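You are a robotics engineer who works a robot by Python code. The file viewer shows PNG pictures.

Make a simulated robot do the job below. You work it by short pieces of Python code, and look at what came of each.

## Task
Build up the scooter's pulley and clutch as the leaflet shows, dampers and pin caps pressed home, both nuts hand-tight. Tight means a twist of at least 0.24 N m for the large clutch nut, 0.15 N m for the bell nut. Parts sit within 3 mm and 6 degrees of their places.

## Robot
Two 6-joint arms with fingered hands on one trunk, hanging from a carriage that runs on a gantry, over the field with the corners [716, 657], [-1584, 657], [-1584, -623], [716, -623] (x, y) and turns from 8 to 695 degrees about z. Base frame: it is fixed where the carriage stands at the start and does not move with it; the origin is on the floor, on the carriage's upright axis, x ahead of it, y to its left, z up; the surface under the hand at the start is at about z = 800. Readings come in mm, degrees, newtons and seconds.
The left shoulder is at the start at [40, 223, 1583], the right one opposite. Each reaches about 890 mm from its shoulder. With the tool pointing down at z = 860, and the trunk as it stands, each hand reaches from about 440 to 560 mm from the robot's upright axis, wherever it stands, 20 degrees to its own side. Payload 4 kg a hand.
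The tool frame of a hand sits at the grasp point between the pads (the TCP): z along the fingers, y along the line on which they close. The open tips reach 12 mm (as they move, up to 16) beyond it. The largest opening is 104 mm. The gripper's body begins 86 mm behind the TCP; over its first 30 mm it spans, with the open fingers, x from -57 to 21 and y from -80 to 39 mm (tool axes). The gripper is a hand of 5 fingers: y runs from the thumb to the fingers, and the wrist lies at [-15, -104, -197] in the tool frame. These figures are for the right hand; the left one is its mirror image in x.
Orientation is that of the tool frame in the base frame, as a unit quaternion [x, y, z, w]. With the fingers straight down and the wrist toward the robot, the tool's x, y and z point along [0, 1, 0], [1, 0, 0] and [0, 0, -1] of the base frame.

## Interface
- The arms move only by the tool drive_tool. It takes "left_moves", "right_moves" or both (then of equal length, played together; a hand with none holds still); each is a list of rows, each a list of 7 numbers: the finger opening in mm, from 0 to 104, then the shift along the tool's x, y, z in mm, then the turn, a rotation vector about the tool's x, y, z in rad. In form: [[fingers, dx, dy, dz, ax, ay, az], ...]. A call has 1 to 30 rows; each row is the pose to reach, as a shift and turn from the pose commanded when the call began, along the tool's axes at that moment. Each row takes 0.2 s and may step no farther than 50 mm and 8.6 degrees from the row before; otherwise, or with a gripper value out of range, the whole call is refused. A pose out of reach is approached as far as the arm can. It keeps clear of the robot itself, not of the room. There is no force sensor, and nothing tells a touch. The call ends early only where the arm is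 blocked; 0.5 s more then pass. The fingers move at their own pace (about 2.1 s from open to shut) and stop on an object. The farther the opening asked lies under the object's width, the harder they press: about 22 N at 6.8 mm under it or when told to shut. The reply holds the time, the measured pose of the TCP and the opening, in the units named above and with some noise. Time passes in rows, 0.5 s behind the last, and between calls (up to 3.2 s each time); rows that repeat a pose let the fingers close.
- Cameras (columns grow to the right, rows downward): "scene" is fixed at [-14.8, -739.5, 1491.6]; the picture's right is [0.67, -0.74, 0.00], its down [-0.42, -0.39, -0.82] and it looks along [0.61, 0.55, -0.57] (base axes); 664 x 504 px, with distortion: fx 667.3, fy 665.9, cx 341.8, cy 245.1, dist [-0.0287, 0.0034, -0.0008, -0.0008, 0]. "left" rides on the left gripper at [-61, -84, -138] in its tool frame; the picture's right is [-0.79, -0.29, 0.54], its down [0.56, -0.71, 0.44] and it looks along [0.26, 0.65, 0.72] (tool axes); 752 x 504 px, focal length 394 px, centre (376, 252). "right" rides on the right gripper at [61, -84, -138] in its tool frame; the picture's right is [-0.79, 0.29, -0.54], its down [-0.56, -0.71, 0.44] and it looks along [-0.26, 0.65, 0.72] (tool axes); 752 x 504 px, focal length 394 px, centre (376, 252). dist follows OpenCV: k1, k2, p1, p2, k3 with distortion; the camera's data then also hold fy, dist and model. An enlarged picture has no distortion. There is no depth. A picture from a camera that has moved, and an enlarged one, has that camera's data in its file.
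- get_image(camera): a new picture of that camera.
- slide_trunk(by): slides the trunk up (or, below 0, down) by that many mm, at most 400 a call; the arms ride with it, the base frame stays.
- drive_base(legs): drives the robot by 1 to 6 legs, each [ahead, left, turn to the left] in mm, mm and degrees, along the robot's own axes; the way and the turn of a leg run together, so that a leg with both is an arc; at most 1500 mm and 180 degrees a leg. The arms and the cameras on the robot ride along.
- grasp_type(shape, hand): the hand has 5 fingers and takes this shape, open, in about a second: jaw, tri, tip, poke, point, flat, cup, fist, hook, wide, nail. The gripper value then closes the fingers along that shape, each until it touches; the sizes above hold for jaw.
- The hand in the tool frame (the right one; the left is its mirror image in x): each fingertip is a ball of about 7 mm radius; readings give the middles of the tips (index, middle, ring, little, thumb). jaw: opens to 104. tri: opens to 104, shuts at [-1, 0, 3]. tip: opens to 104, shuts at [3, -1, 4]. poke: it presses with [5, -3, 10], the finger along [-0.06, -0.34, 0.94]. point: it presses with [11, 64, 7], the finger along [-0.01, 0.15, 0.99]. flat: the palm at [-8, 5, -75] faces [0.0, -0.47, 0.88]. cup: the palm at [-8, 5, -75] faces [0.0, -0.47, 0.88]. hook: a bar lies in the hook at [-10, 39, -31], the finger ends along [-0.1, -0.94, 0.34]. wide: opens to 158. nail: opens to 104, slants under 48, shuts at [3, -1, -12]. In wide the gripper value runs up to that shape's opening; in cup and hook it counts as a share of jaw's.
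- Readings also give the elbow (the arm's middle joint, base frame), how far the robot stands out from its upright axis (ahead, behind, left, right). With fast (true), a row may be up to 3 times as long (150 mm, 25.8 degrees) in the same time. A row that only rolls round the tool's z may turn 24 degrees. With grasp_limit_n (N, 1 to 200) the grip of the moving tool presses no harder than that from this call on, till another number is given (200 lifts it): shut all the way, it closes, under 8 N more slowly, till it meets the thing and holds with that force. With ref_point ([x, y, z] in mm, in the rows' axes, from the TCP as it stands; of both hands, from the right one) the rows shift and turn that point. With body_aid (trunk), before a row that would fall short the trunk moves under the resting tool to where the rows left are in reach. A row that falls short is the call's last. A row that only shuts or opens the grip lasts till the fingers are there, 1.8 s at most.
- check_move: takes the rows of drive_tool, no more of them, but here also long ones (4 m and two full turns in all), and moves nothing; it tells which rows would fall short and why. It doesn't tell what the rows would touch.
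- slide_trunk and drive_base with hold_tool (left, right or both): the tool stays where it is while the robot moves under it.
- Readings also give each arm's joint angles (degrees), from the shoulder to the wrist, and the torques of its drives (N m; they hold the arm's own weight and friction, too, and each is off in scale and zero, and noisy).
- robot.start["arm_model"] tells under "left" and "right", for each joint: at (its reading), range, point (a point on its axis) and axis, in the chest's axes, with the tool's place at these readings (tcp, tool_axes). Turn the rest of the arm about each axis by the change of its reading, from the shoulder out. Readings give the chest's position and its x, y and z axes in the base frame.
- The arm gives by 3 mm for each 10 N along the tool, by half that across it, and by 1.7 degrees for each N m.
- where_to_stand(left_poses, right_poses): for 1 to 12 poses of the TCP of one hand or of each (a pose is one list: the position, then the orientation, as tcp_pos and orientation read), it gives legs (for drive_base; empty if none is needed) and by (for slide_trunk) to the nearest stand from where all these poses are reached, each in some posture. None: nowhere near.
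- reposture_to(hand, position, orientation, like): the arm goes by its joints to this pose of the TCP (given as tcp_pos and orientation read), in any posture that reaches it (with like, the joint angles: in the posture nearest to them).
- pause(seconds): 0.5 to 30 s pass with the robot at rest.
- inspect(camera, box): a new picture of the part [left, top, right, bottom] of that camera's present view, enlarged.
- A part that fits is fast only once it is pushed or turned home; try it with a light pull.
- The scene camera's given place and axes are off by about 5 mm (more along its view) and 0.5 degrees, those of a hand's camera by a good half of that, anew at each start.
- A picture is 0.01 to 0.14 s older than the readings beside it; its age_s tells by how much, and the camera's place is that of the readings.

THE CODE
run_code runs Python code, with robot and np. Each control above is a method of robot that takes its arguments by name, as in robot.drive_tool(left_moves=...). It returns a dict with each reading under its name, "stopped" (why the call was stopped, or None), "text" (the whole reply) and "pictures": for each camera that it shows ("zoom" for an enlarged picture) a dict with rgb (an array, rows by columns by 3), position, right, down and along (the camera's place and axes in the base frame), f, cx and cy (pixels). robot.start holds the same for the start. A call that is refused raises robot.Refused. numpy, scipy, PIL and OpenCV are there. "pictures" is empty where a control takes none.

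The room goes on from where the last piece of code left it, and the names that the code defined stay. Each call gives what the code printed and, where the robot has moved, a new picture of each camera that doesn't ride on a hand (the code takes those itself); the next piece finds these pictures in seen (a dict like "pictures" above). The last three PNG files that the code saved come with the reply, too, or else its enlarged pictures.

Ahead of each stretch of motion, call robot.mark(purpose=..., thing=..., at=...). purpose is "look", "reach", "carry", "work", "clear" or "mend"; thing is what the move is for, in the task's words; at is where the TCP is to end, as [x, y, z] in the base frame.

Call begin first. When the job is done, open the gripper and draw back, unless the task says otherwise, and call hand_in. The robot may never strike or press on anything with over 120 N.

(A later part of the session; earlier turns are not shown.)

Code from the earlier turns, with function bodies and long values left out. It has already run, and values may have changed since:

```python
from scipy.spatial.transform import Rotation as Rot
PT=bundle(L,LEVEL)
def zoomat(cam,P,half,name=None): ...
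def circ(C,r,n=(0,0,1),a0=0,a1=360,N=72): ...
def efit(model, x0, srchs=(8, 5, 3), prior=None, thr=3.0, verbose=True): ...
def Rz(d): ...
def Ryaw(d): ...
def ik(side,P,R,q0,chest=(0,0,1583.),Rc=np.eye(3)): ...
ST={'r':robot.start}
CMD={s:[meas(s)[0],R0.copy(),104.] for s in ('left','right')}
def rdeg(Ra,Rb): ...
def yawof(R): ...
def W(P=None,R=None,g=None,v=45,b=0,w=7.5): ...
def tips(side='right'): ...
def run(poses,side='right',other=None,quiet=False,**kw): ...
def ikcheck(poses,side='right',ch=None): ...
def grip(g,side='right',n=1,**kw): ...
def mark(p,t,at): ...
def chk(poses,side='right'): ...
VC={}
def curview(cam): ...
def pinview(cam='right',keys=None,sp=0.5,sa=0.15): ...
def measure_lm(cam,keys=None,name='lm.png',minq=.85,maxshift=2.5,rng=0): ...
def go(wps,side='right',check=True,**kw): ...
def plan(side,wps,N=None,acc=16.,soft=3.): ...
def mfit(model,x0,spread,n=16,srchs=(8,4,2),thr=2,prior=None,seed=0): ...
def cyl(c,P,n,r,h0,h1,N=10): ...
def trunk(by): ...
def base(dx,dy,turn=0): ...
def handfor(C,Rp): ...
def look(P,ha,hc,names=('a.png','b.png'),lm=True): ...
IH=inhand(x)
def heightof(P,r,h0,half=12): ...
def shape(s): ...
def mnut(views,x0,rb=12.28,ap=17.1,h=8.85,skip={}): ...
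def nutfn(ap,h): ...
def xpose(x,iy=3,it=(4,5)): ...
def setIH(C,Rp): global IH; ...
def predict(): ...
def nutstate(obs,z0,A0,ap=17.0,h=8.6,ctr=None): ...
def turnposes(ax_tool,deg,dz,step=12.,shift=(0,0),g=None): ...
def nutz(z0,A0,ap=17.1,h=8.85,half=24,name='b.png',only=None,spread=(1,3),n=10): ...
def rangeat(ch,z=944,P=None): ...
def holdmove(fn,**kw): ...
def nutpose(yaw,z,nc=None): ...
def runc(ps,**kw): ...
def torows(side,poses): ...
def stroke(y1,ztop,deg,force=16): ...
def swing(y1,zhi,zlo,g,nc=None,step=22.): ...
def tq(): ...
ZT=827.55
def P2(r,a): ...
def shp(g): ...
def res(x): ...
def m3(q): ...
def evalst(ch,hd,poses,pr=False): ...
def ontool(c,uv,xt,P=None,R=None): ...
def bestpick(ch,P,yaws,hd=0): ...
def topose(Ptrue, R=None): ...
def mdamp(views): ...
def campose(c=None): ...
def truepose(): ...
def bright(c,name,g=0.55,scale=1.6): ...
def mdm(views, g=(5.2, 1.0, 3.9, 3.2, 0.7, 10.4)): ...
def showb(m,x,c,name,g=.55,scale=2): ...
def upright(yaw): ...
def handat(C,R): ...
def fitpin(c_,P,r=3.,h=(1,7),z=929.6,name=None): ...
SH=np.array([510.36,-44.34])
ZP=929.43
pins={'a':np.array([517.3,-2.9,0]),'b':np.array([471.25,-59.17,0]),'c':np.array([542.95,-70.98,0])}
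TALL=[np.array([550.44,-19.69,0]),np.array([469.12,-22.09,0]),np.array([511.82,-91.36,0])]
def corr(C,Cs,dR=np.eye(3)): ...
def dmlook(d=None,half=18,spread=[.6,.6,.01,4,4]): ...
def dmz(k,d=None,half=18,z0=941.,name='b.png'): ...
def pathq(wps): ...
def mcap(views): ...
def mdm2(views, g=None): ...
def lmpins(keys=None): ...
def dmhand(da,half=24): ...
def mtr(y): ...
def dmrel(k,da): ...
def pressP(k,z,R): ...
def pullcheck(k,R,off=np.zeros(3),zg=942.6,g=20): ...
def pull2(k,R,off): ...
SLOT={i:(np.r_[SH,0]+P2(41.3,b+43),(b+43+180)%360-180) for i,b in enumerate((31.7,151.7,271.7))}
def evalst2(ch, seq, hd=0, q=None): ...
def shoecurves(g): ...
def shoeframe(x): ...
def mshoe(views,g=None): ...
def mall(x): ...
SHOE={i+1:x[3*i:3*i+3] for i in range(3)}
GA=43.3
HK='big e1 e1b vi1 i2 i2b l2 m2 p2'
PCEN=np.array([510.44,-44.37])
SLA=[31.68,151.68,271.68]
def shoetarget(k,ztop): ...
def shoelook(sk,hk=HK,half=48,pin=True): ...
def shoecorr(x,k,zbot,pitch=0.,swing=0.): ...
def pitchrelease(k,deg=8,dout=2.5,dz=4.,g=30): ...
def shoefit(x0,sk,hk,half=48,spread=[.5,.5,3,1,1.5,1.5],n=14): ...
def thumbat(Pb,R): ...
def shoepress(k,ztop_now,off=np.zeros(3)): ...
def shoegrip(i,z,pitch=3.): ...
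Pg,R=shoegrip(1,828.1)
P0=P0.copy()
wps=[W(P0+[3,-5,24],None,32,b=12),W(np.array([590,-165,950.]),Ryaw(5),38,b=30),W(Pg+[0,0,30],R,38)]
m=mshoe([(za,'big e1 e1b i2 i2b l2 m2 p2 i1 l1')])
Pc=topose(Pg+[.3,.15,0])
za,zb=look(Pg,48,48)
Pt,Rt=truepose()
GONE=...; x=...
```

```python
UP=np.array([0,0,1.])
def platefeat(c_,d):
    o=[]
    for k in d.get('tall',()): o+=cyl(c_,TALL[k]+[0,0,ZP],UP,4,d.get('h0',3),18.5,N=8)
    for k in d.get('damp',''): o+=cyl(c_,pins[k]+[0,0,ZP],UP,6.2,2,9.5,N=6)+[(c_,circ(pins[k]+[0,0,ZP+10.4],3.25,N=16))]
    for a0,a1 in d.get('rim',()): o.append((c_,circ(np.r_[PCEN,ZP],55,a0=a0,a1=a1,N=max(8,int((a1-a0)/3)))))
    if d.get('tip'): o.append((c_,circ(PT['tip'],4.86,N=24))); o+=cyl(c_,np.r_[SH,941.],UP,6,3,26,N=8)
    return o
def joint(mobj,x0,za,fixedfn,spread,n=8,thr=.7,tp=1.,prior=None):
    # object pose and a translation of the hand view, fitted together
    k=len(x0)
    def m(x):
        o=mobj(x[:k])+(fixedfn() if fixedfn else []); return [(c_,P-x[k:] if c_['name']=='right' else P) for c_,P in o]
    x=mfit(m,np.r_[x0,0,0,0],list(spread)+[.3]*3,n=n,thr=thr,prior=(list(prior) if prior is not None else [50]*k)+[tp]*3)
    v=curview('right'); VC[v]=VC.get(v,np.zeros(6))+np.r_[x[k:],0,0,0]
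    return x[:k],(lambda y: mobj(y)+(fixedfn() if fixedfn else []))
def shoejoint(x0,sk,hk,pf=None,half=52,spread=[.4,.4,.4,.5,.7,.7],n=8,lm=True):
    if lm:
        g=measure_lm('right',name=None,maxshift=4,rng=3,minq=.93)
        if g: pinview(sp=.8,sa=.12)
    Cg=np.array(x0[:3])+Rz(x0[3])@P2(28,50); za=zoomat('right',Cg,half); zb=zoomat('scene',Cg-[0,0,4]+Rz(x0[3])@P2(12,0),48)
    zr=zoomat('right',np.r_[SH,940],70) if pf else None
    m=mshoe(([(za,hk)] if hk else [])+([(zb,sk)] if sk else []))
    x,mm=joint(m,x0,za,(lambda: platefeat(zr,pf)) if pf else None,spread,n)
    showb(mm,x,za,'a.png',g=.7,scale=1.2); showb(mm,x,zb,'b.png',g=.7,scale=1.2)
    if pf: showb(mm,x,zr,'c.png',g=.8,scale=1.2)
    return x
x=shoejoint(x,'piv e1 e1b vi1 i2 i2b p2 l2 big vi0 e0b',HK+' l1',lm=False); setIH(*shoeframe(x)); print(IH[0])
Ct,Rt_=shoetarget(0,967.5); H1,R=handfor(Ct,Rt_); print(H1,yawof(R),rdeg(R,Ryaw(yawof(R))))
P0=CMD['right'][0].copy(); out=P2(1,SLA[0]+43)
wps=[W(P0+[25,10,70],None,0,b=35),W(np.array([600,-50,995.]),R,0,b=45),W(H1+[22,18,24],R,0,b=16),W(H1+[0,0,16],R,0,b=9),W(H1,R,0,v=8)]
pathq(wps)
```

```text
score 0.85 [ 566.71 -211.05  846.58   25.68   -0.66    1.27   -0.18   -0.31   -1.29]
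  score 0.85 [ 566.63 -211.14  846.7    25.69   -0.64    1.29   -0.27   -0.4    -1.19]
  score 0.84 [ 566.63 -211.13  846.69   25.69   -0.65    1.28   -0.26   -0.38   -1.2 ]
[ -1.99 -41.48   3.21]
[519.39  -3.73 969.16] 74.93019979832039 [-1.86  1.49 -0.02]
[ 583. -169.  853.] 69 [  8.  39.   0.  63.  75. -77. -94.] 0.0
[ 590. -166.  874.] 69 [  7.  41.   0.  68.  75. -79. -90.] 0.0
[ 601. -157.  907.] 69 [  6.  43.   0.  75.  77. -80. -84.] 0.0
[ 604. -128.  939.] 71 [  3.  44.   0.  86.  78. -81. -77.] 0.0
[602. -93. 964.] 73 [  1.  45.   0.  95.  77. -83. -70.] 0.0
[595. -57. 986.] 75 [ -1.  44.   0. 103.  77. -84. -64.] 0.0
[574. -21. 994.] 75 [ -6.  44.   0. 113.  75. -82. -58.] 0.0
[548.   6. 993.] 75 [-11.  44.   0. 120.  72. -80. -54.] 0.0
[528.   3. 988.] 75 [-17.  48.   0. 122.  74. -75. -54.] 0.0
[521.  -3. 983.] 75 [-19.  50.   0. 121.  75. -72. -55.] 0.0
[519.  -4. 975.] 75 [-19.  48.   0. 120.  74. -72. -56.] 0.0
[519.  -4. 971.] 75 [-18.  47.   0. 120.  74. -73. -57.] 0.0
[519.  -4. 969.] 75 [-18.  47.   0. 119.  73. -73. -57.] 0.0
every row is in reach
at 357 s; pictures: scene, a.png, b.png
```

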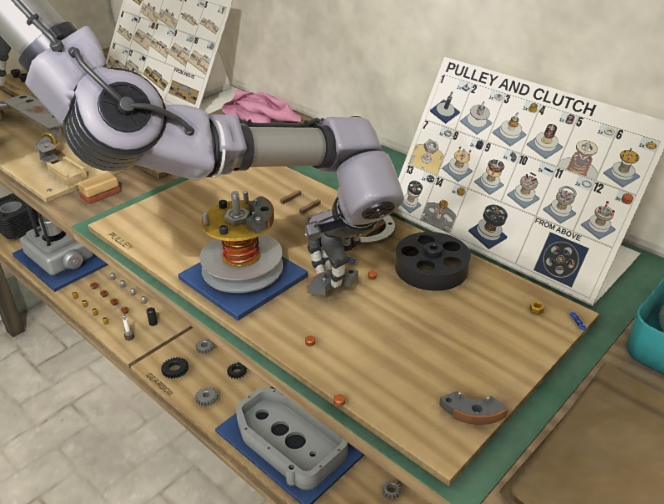

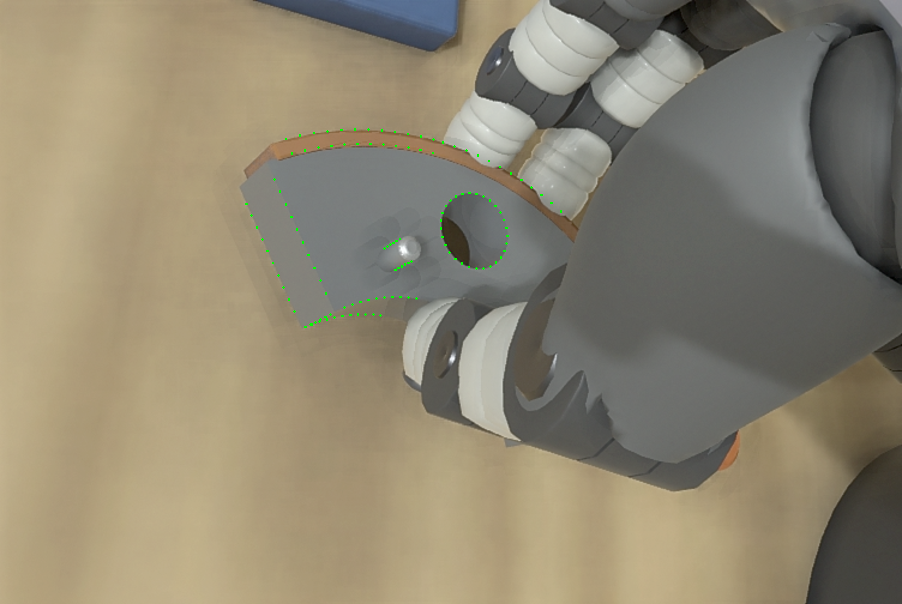

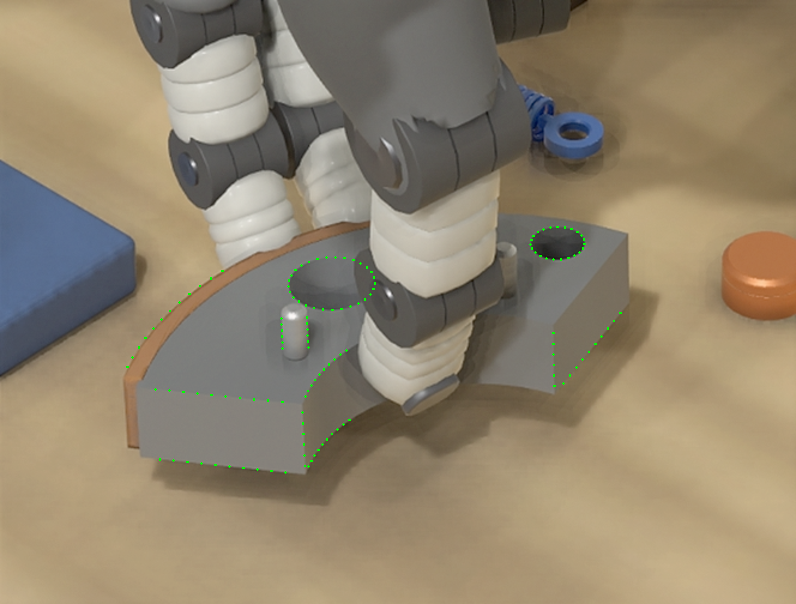

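```python
go(wps)
pr=predict(); print(pr)
za=zoomat('right',np.r_[SH,945],70,'a.png'); zb=zoomat('scene',np.r_[SH,950]+P2(30,70),55,'b.png')
```

```text
right t 359.6 tcp [521.1  -5.6 970.8] err [ 1.71 -1.87  1.64] rot err [-0.    0.14 -0.09] yaw 74.8 w 22.5 stopped None
(array([512.56, -46.77, 968.41]), np.float64(31.597217148334316), np.float64(0.1332647298244486), np.float64(0.09857895584493932))
at 360 s; pictures: scene, a.png, b.png
```

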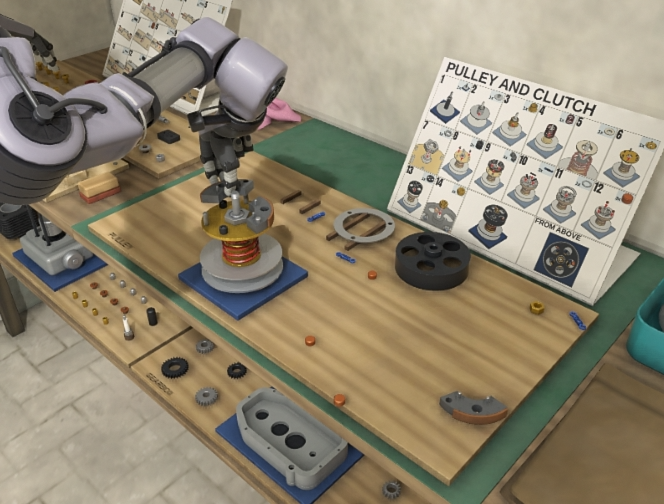

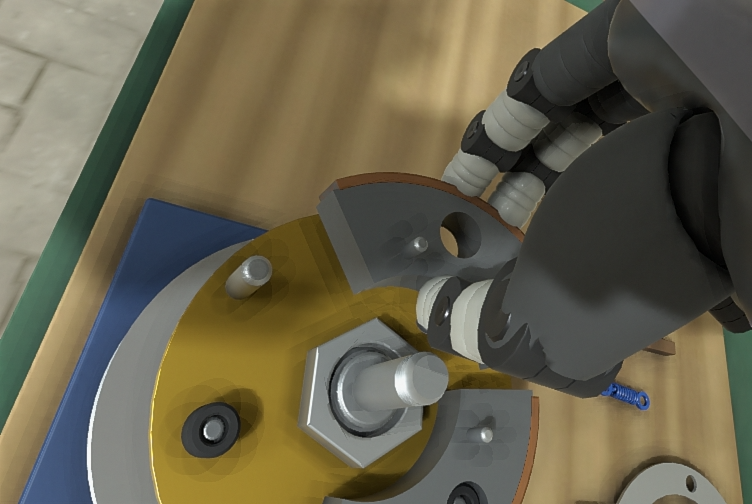

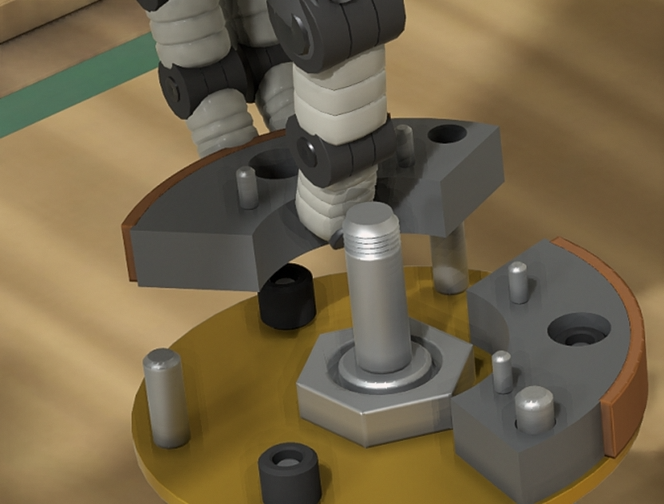

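```python
SK0='piv e1 e1b vi1 i2 i2b p2 l2 vi0 e0b e0 vo0'; PF0=dict(tall=(1,),damp='b',rim=[(160,200)],tip=True)
def shoe0(): 
    pr=predict(); return np.r_[pr[0],pr[1],pr[2],pr[3]]
x=shoejoint(shoe0(),SK0,HK+' l1',PF0,spread=[.8,.8,.8,.5,.5,.5],n=12); setIH(*shoeframe(x)); print(IH[0])
Pn,Rn=shoecorr(x,0,950.9,0,.2)
go([W(Pn,Rn,0,v=3)])
x=shoejoint(shoe0(),SK0,HK+' l1',PF0,spread=[.8,.8,.8,.5,.5,.5],n=12); setIH(*shoeframe(x)); _=shoecorr(x,0,950.9,0,.2)
```

```text
view r177 2 [-0.31  0.58  0.15  0.02 -0.    0.04] rms 0.054761123309739174
  score 0.83 [510.9  -45.45 969.53  30.82   0.13   1.03  -0.71   0.55  -0.03]
  score 0.83 [510.92 -45.43 969.51  30.82   0.14   1.03  -0.71   0.58  -0.05]
  score 0.83 [510.92 -45.44 969.52  30.83   0.14   1.02  -0.72   0.56  -0.02]
[ -1.28 -41.49   2.21]
pivot off [ 0.79 -1.93  4.1 ] big off [ 0.99 -1.47]
right t 360.6 tcp [520.4  -2.5 966.3] err [ 2.01 -0.09  1.04] rot err [-0.03 -0.08 -0.28] yaw 75.3 w 22.6 stopped None
view r178 2 [-0.42 -0.32 -0.31 -0.02  0.04 -0.03] rms 0.04114471461003275
  score 0.84 [509.25 -43.32 964.55  30.2   -1.34  -0.32  -0.32   0.45  -0.31]
  score 0.84 [509.25 -43.32 964.53  30.21  -1.35  -0.35  -0.34   0.44  -0.28]
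  score 0.84 [509.24 -43.32 964.55  30.2   -1.36  -0.32  -0.34   0.44  -0.29]
pivot off [-0.25  0.09  0.74] big off [0.14 0.92]
at 361 s; pictures: scene, a.png, b.png, c.png
```

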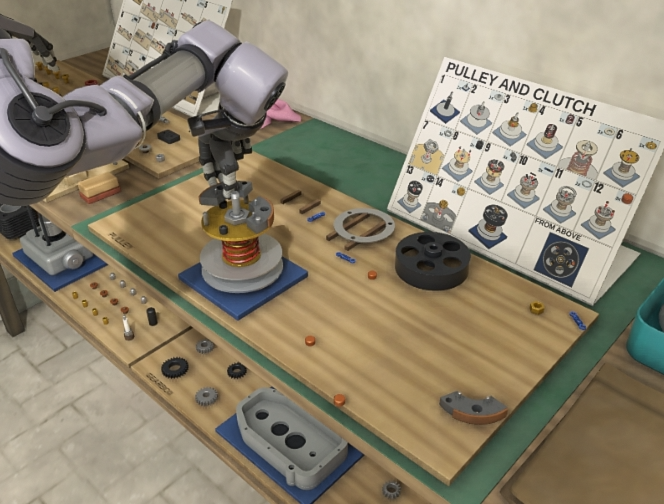

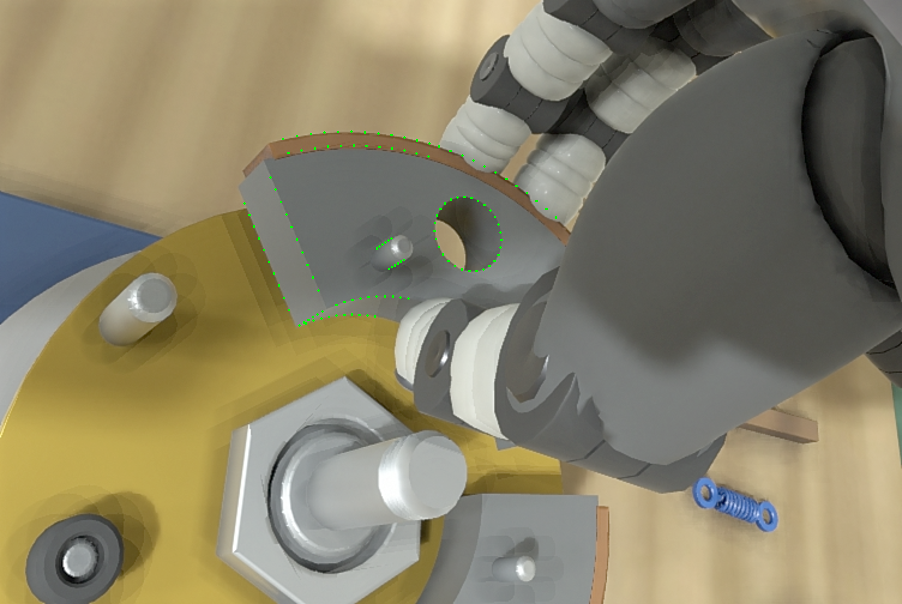

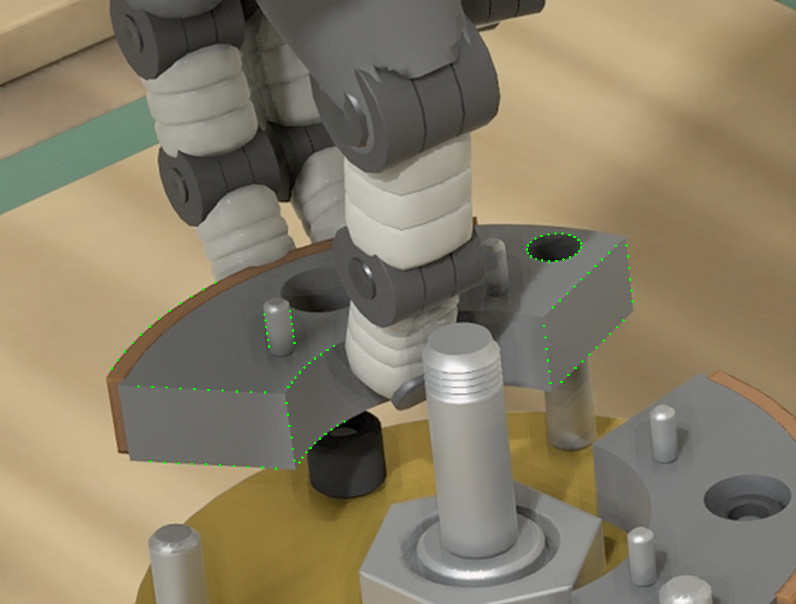

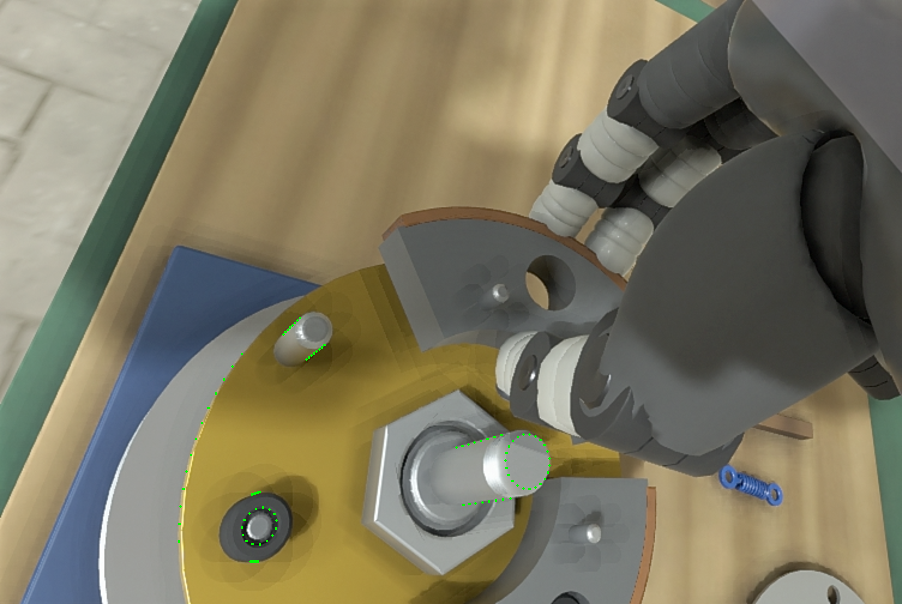

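```python
Pn,Rn=shoecorr(x,0,950.8,0,-.3)
go([W(Pn,Rn,0,v=2,w=1),W(Pn-[0,0,12.0],Rn,0,v=2.5)])
x=shoejoint(shoe0(),SK0,HK+' l1',PF0,spread=[.8,.8,.8,.7,1,1],n=12); setIH(*shoeframe(x)); _=shoecorr(x,0,938.8,0,0); print(tips()[[0,1,4]].tolist())
C,Rp=shoeframe(x); print('bottom at damper',(C+Rp@(P2(42,49)+[0,0,-14])))
```

```text
pivot off [-0.25  0.09  0.84] big off [0.14 0.92]
right t 362.5 tcp [521.   -2.2 955.6] err [2.5  1.14 2.58] rot err [-0.06  0.14 -0.46] yaw 76.9 w 22.2 stopped None
view r179 2 [-0.54  0.14 -0.24  0.    0.03  0.01] rms 0.059393269753092025
  score 0.84 [510.17 -42.5  954.92  30.6   -0.41   0.66  -0.69   0.3   -0.41]
  score 0.84 [510.16 -42.51 954.93  30.59  -0.42   0.67  -0.7    0.29  -0.39]
  score 0.84 [510.17 -42.5  954.92  30.59  -0.41   0.66  -0.69   0.3   -0.4 ]
pivot off [0.29 0.95 2.13] big off [0.55 1.54]
[[7.2, 18.5, 3.5], [-9.8, 18.6, 2.6], [1.6, -19.9, 2.8]]
bottom at damper [517.85  -1.36 940.5 ]
at 363 s; pictures: scene, a.png, b.png, c.png
```

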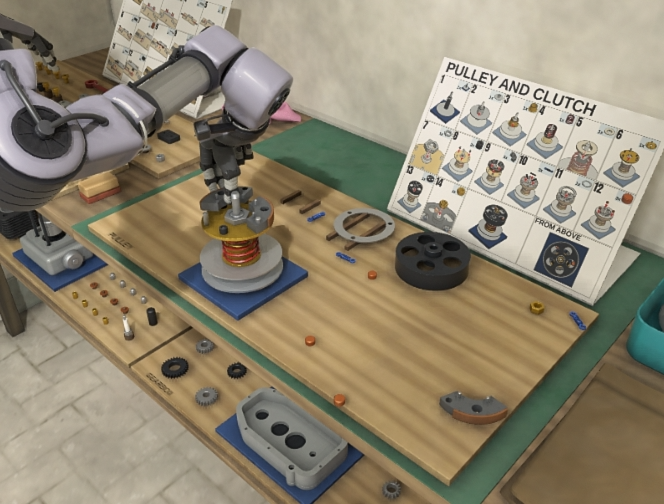

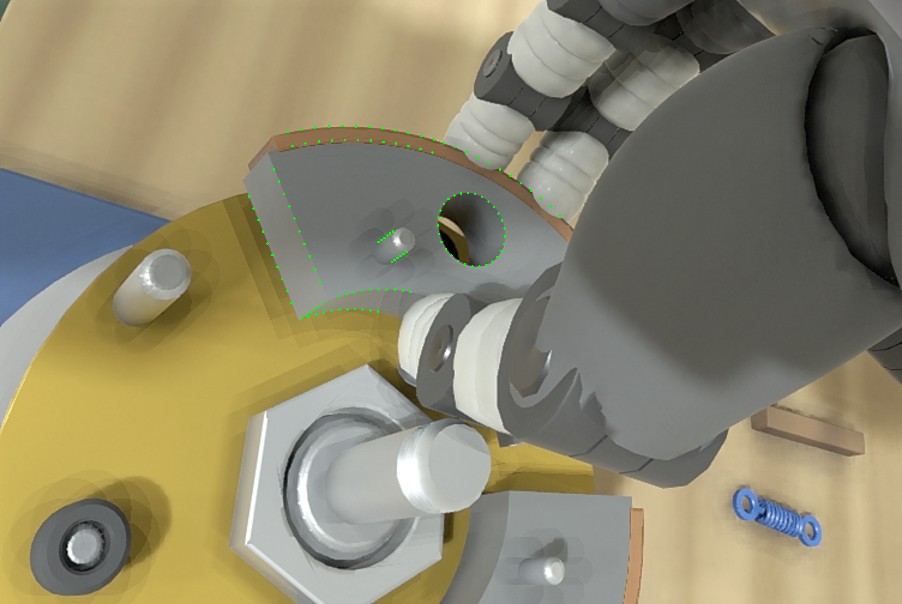

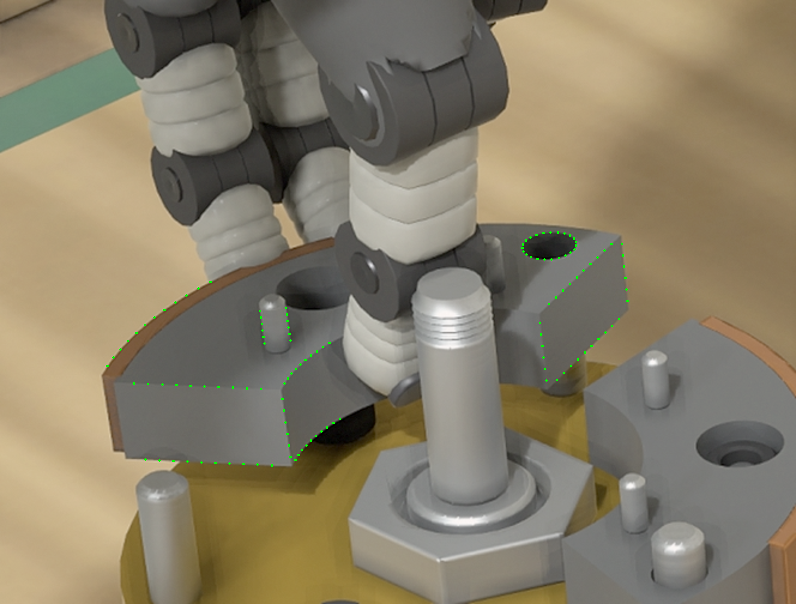

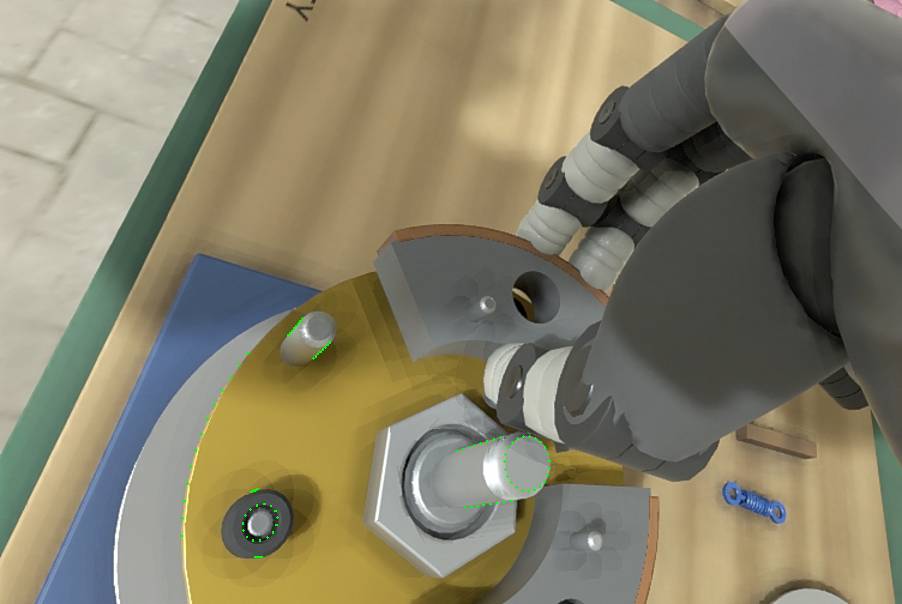

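```python
P0,R_,_=CMD['right']; P0=P0.copy(); inw=-P2(1,SLA[0]+49)
go([W(P0+inw*1.5+[-.3,0,0],R_,0,v=1.5),W(P0+inw*2.0+[-.3,0,-2.6],R_,0,v=1.5)])
x=shoejoint(shoe0(),SK0,HK+' l1',PF0,spread=[.8,.8,.8,.7,1,1],n=12); setIH(*shoeframe(x)); _=shoecorr(x,0,938.8,0,0); print(tips()[[0,1,4]].tolist())
C,Rp=shoeframe(x); print('bottom at damper',(C+Rp@(P2(42,49)+[0,0,-14])))
```

```text
right t 363.5 tcp [519.7  -3.3 955.6] err [1.82 2.01 5.18] rot err [-0.16  0.26 -0.46] yaw 76.9 w 21.3 stopped None
view r180 2 [ 0.19  0.01  0.37  0.   -0.06 -0.  ] rms 0.051535708947799866
  score 0.83 [510.39 -42.34 953.6   30.65  -0.46   1.06  -0.58   0.24   0.49]
  score 0.83 [510.39 -42.34 953.61  30.65  -0.46   1.08  -0.58   0.24   0.49]
  score 0.83 [510.39 -42.34 953.61  30.65  -0.45   1.07  -0.59   0.24   0.49]
pivot off [0.5  1.05 0.69] big off [0.75 1.61]
[[6.4, 19.1, 3.6], [-9.8, 18.6, 2.6], [0.5, -19.4, 2.6]]
bottom at damper [518.05  -1.29 938.9 ]
at 363 s; pictures: scene, a.png, b.png, c.png
```

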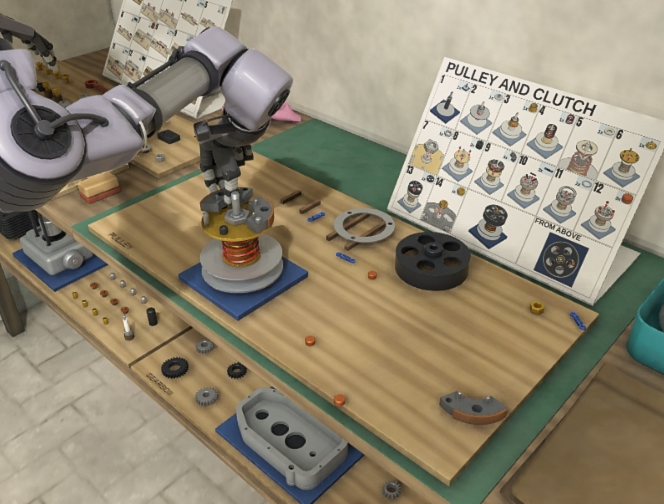

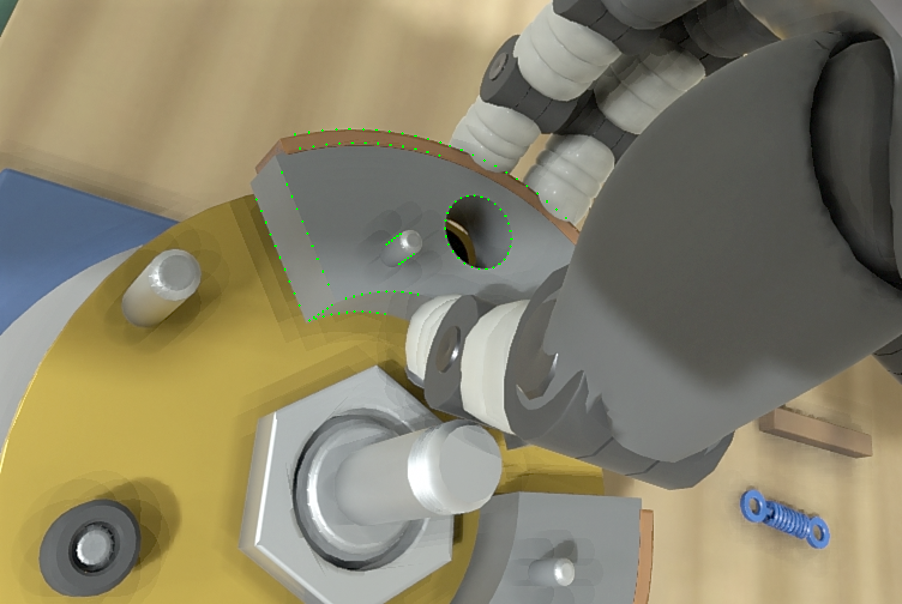

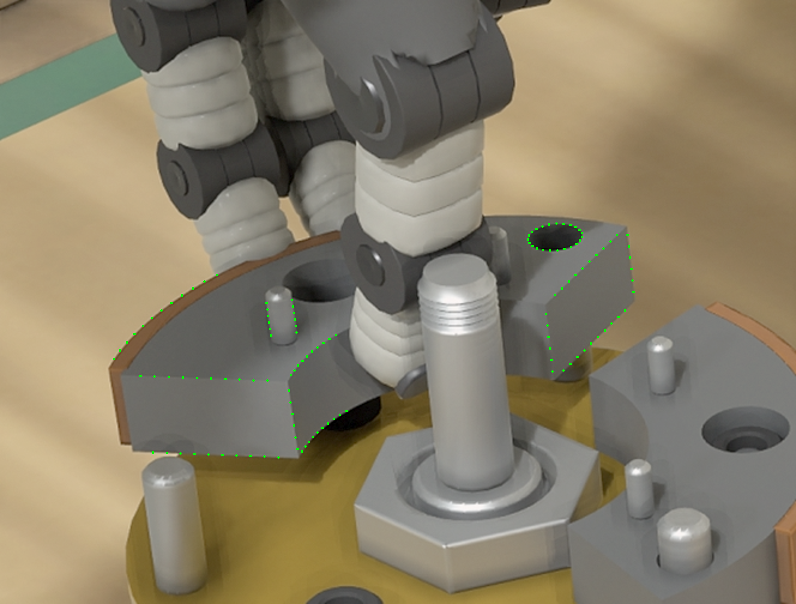

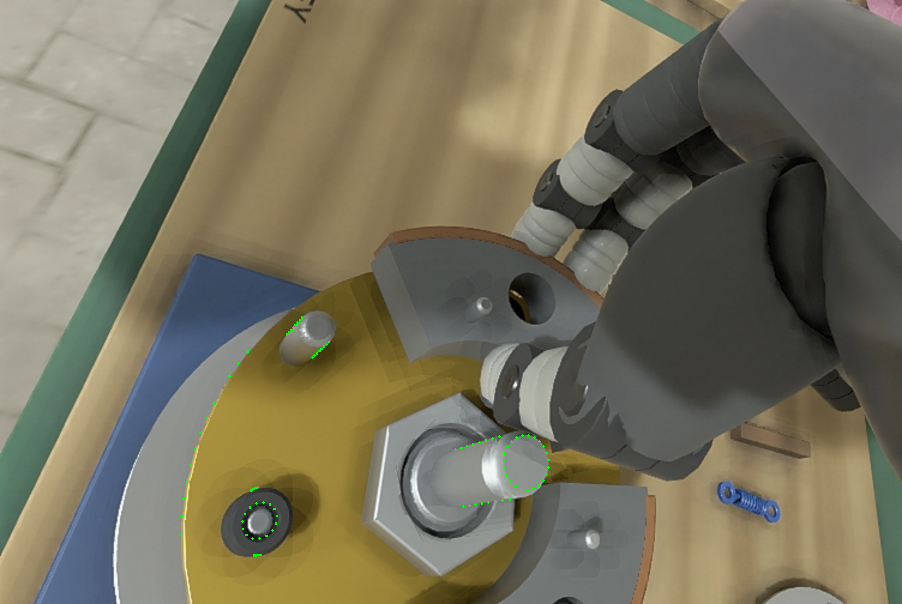

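```python
mark('clear','shoe',CMD['right'][0]+[0,0,4])
runc(pitchrelease(0,dout=2.6,dz=3.5))
x=shoejoint(np.r_[510.5,-43,949,31,-3,1],SK0,HK+' l1',PF0,spread=[.8,.8,3,1,2.5,2.5],n=24); _=shoecorr(x,0,929.4,0,0); print(tips()[[0,1,4]].tolist())
C,Rp=shoeframe(x); print('bottom at damper',(C+Rp@(P2(42,49)+[0,0,-14])))
```

```text
right t 364.5 tcp [521.5  -4.4 952.9] err [ 2.91 -1.73  1.8 ] rot err [-0.07  0.17 -0.37] yaw 77.1 w 28.3 stopped None
view r181 3 [-0.49  0.58  0.18  0.01 -0.01  0.02] rms 0.0433670482119285
  score 0.78 [510.02 -43.93 947.78  32.01  -5.03   1.53  -0.04   0.57  -0.01]
  score 0.78 [510.03 -43.93 947.79  32.02  -5.01   1.55  -0.05   0.56   0.03]
  score 0.78 [510.03 -43.92 947.77  32.03  -5.02   1.53  -0.03   0.57   0.  ]
pivot off [0.53 0.34 7.27] big off [0.53 0.07]
[[7.6, 22.7, 5.1], [-10.1, 21.9, 4.1], [-0.4, -21.5, 2.2]]
bottom at damper [517.83  -2.83 933.31]
at 364 s; pictures: scene, a.png, b.png, c.png
```

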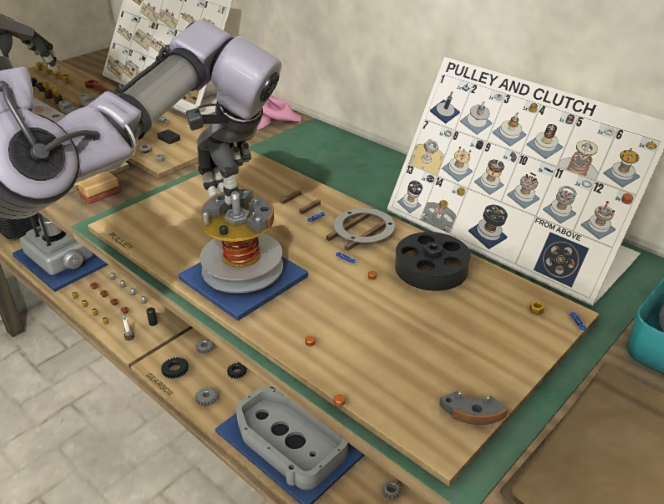

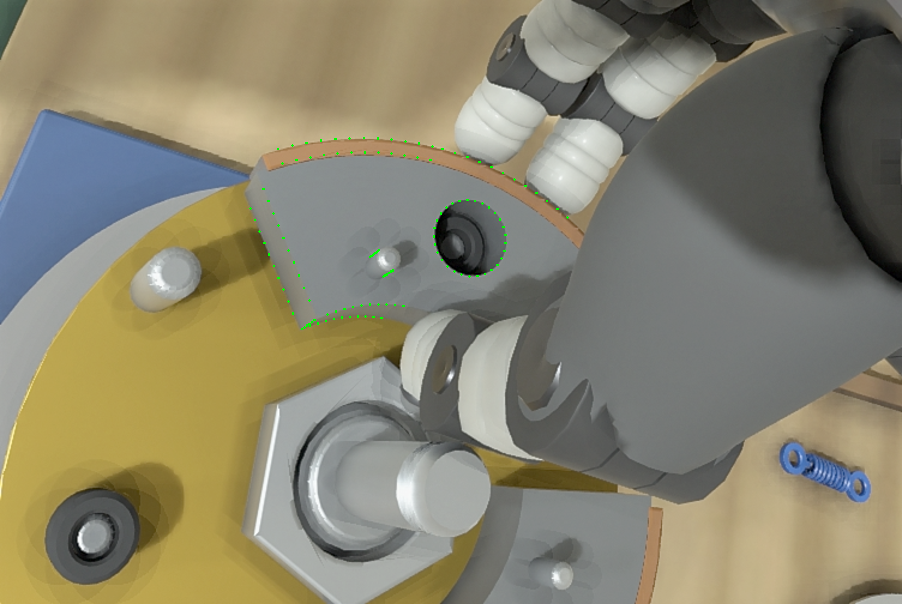

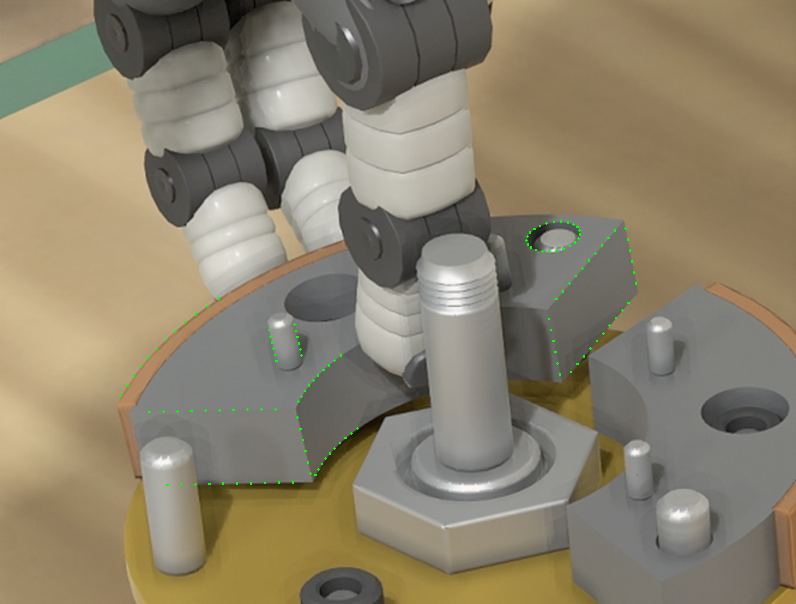

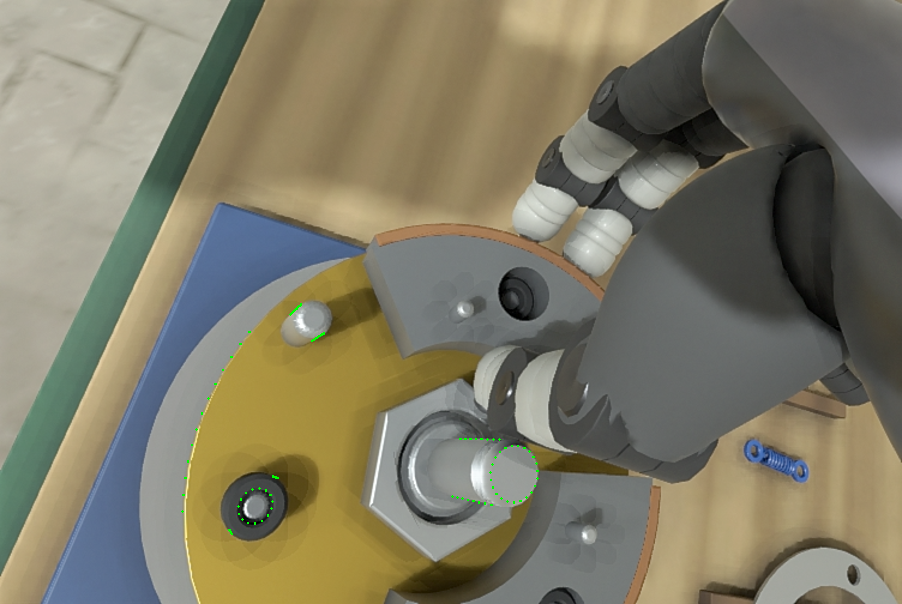

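```python
def thumbat(Pb,R): return np.asarray(Pb,float)-R@np.array([0,-23.8,3.])
def shoepress(k,ztop_now,off=np.zeros(3),zb=948.):
    P0,R_,g=CMD['right']; A=SLA[k]; c3=np.r_[PCEN,0]
    up=ztop_now+15
    b0=P0+R_@np.array([0,-23.8,3.])
    wps=[W(thumbat(np.r_[b0[:2],up]+P2(2,A+43),R_),R_,g,b=5,v=10),W(thumbat(c3+P2(42,A+36)+[0,0,up],R_)+off,R_,g,b=8,v=15),W(thumbat(c3+P2(47,A+18.5)+[0,0,up-2],R_)+off,R_,g,b=3,v=12),W(thumbat(c3+P2(47,A+18.5)+[0,0,zb],R_)+off,R_,g,v=3.5)]
    mark('work','shoe',wps[-1]['P']); go(wps)
shoepress(0,949.5,off=np.array([-2,.5,0]))
x=shoejoint(np.r_[510.4,-44.4,943.5,31.7,0,0],'e1 vi1 i2 p2 l2 vi0 e0 big',HK+' l1',None,spread=[.4,.4,.6,.5,.5,.5],n=10); _=shoecorr(x,0,929.4,0,0); print(tips()[[0,1,4]].tolist())
```

```text
right t 366.8 tcp [547.3  15.8 950.5] err [3.41 0.21 3.6 ] rot err [-0.2   0.07 -0.35] yaw 77.1 w 31.8 stopped None
view r182 2 [ 0.14 -0.1   0.23 -0.01 -0.04 -0.01] rms 0.03731757120889366
  score 0.76 [510.49 -44.54 943.47  31.83   0.1    0.15  -0.64  -0.25   0.28]
  score 0.76 [510.46 -44.58 943.5   31.82   0.1    0.16  -0.67  -0.29   0.31]
  score 0.76 [510.51 -44.51 943.45  31.83   0.1    0.15  -0.62  -0.22   0.25]
pivot off [-0.04 -0.1  -0.07] big off [-0.14 -0.22]
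[[7.2, 22.0, 4.3], [-10.1, 21.9, 4.1], [1.0, -22.4, 3.1]]
at 367 s; pictures: scene, a.png, b.png
```

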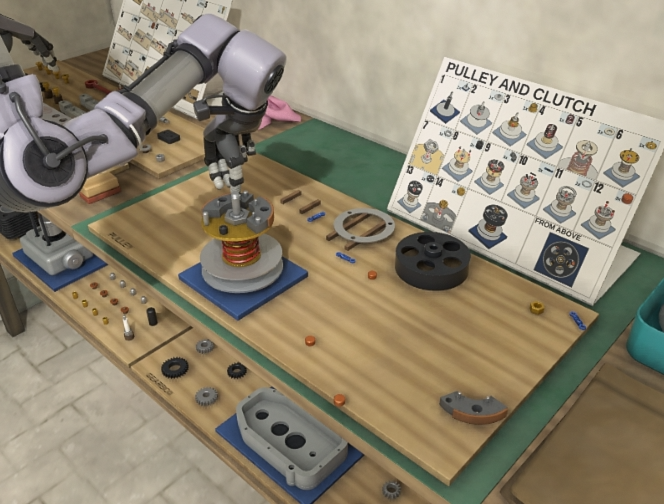

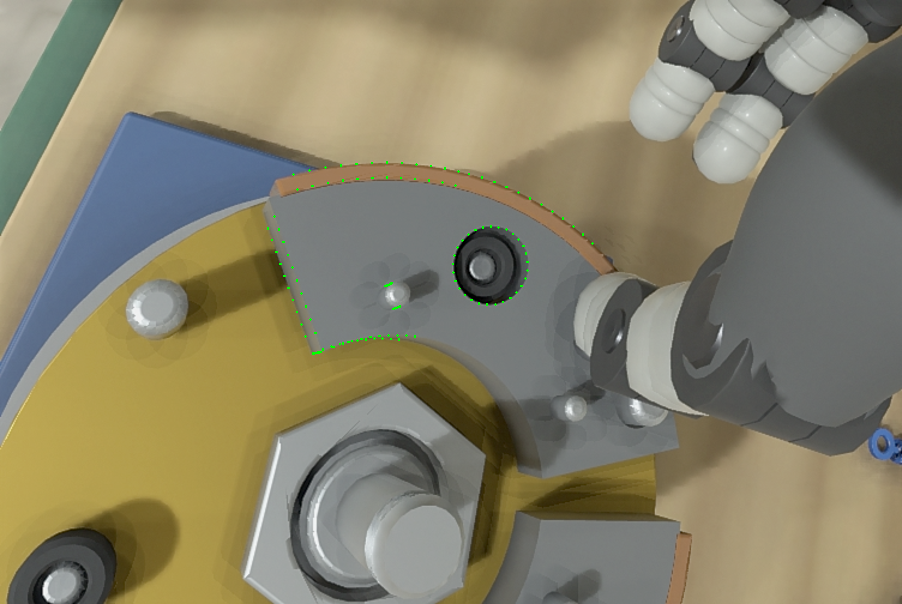

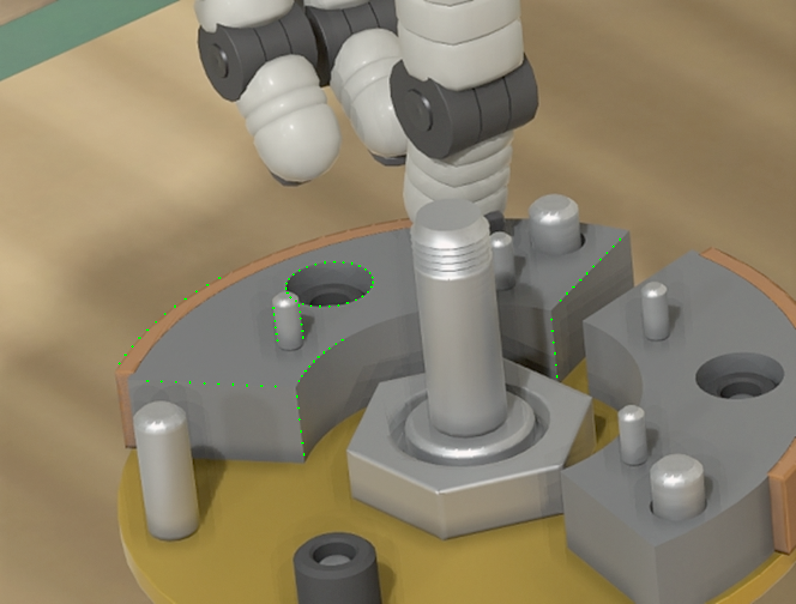

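```python
Pg,R=shoegrip(3,828.1)
def simpath(ch,poses,q=None,pr=False):
    q=np.array(ST['r']['right_joint angles']) if q is None else q; o=[]
    for P,R_,*_ in poses:
        q,e=ik('right',np.array(P,float),R_,q,np.array(ch,float)); o.append(round(m3(q)) if e<.5 else -round(e)-1)
        if pr: print(np.round(P),round(yawof(R_)),np.round(q),o[-1])
    return o,q
def planfrom(P,R_,g,wps):
    keep=CMD['right']; CMD['right']=[np.array(P,float),R_,g]
    try: return plan('right',wps)
    finally: CMD['right']=keep
ch0=np.array(ST['r']['chest position'])
for CH in ((285,40,1560),(300,40,1575),(270,60,1530),(300,0,1575)):
    d=np.array(CH)-ch0; P0=CMD['right'][0]+d
    wps=[W(P0*.6+Pg*.4+[20,0,10],Ryaw(-35),38,b=60),W(Pg+[0,10,70],Ryaw(-140),38,b=30),W(Pg+[0,0,30],R,38),W(Pg,R,38)]
    ps=planfrom(P0,CMD['right'][1],30,wps); o,q=simpath(CH,ps); print(CH,len(ps),o,np.round(q))
Rs=Rot.from_rotvec(np.radians(2)*P2(1,SLA[1]+GA+90)).as_matrix()@Ryaw(SLA[1]+GA); Rs2=Rot.from_rotvec(np.radians(10)*P2(1,SLA[1]+GA+90)).as_matrix()@Ryaw(SLA[1]+GA)
for CH in ((85,345,1575),(70,345,1580),(100,370,1580),(60,330,1560)):
    S1=SLOT[1][0]; print(CH,simpath(CH,[(S1+[-20,-40,985],Rs),(S1+[0,0,970],Rs),(S1+[0,0,953],Rs),(S1+[0,0,950],Rs2),(S1+[-30,10,950],Rs2),(S1+[-30,10,990],Rs2)],q=np.array([30,6,0,33,-6,-99,161.])))
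```

```text
(285, 40, 1560) 36 [22, 26, 29, 28, 28, 27, 28, 28, 29, 29, 27, 25, 23, 21, 19, 18, 17, 16, 15, 15, 15, 14, 15, 15, 15, 16, 17, 18, 19, 20, 21, 22, 21, 20, 20, 20] [  7.  17.   0.  38.  -4. -73. 144.]
(300, 40, 1575) 36 [22, 26, 29, 28, 28, 28, 28, 28, 29, 29, 27, 25, 23, 21, 19, 18, 17, 16, 15, 15, 14, 14, 14, 15, 15, 16, 17, 17, 18, 19, 20, 21, 20, 20, 16, 15] [  8.  17.   0.  33.  -4. -69. 144.]
(270, 60, 1530) 36 [22, 26, 28, 28, 27, 27, 27, 28, 28, 29, 29, 27, 25, 23, 22, 20, 19, 18, 18, 17, 17, 17, 17, 18, 18, 19, 20, 21, 22, 21, 20, 25, 24, 23, 23, 23] [  6.  20.   0.  46.  -1. -79. 142.]
(300, 0, 1575) 36 [22, 26, 28, 28, 27, 27, 27, 28, 28, 27, 25, 22, 20, 18, 16, 15, 13, 12, 12, 11, 11, 10, 10, 11, 11, 12, 12, 13, 14, 15, 16, 17, 17, 17, 16, 16] [  3.  13.   0.  42.  -6. -74. 147.]
(85, 345, 1575) ([4, 7, 11, 11, 10, 3], array([   7.29,    9.68,    0.  ,   79.02,    1.46, -112.27,  161.82]))
(70, 345, 1580) ([7, 10, 10, 12, 11, 4], array([  10.24,    9.17,    0.  ,   74.37,    0.7 , -110.53,  161.41]))
(100, 370, 1580) ([5, 8, 12, 13, 11, 4], array([   5.07,   13.19,    0.  ,   79.8 ,    4.87, -110.88,  161.51]))
(60, 330, 1560) ([2, 6, 9, 10, 9, 1], array([  11.31,    7.5 ,    0.  ,   77.12,   -0.85, -114.34,  161.68]))
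at 367 s; pictures: none, as the robot has not moved
```

```python
mark('reach','shoe',Pg)
d=np.array([300,40,1575.])-ch0
trunk(d[2]); base(d[0],d[1])
P0=CMD['right'][0].copy()
wps=[W(P0*.6+Pg*.4+[20,0,10],Ryaw(-35),38,b=60,w=8.3),W(Pg+[0,10,70],Ryaw(-140),38,b=30,w=8.3),W(Pg+[0,0,30],R,38,w=8.3)]
ps=plan('right',wps); print(len(ps),chk(ps)); print(simpath(ST['r']['chest position'],ps)[0])
run(ps)
za,zb=look(Pg,60,60); print(truepose()[0]-Pg)
m=mshoe([(za,'big e1 e1b i2 i2b l2 m2 p2 i1 l1')]); x=efit(m,np.r_[SHOE[3][:2],ZT,SHOE[3][2],0,0],thr=.7,prior=[2,2,.05,2,.02,.02]); showb(m,x,za,'a.png',g=.8,scale=1); print(SHOE[3])
```

```text
[199.6, 331.2, 1572.8] None
right t 368.9 tcp [ 545.3   15.1 1082.1] err [ 1.41 -0.49  1.5 ] rot err [-0.07  0.17 -0.37] yaw 77.1 w 31.4 stopped None
base [297.6, 36.1, -0.2] [300.7, 37.5, 1574.7] None
right t 371.2 tcp [ 646.5 -278.3 1082.6] err [0. 0. 0.] rot err [-0.07  0.17 -0.37] yaw 77.1 w 31.4 stopped None
32 every row is in reach
[22, 26, 28, 28, 27, 27, 28, 28, 29, 27, 25, 23, 20, 19, 17, 16, 15, 15, 14, 14, 14, 15, 15, 16, 17, 18, 19, 20, 21, 21, 21, 21]
right t 378.7 tcp [ 519.7 -479.2  857.2] err [-1.46  1.42 -0.9 ] rot err [ 0.01  0.22 -0.15] yaw -148.3 w 38.8 stopped None
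view r186 1 [ 0.1  -2.27 -0.1  -0.01 -0.    0.01] rms 0.019103715574760226
[-0.69 -0.69 30.42]
[ 555.84 -457.91  827.55  168.7     0.      0.  ] n 134 med 0.24
[ 555.8  -457.93  168.54]
at 379 s; pictures: scene, b.png, a.png
```

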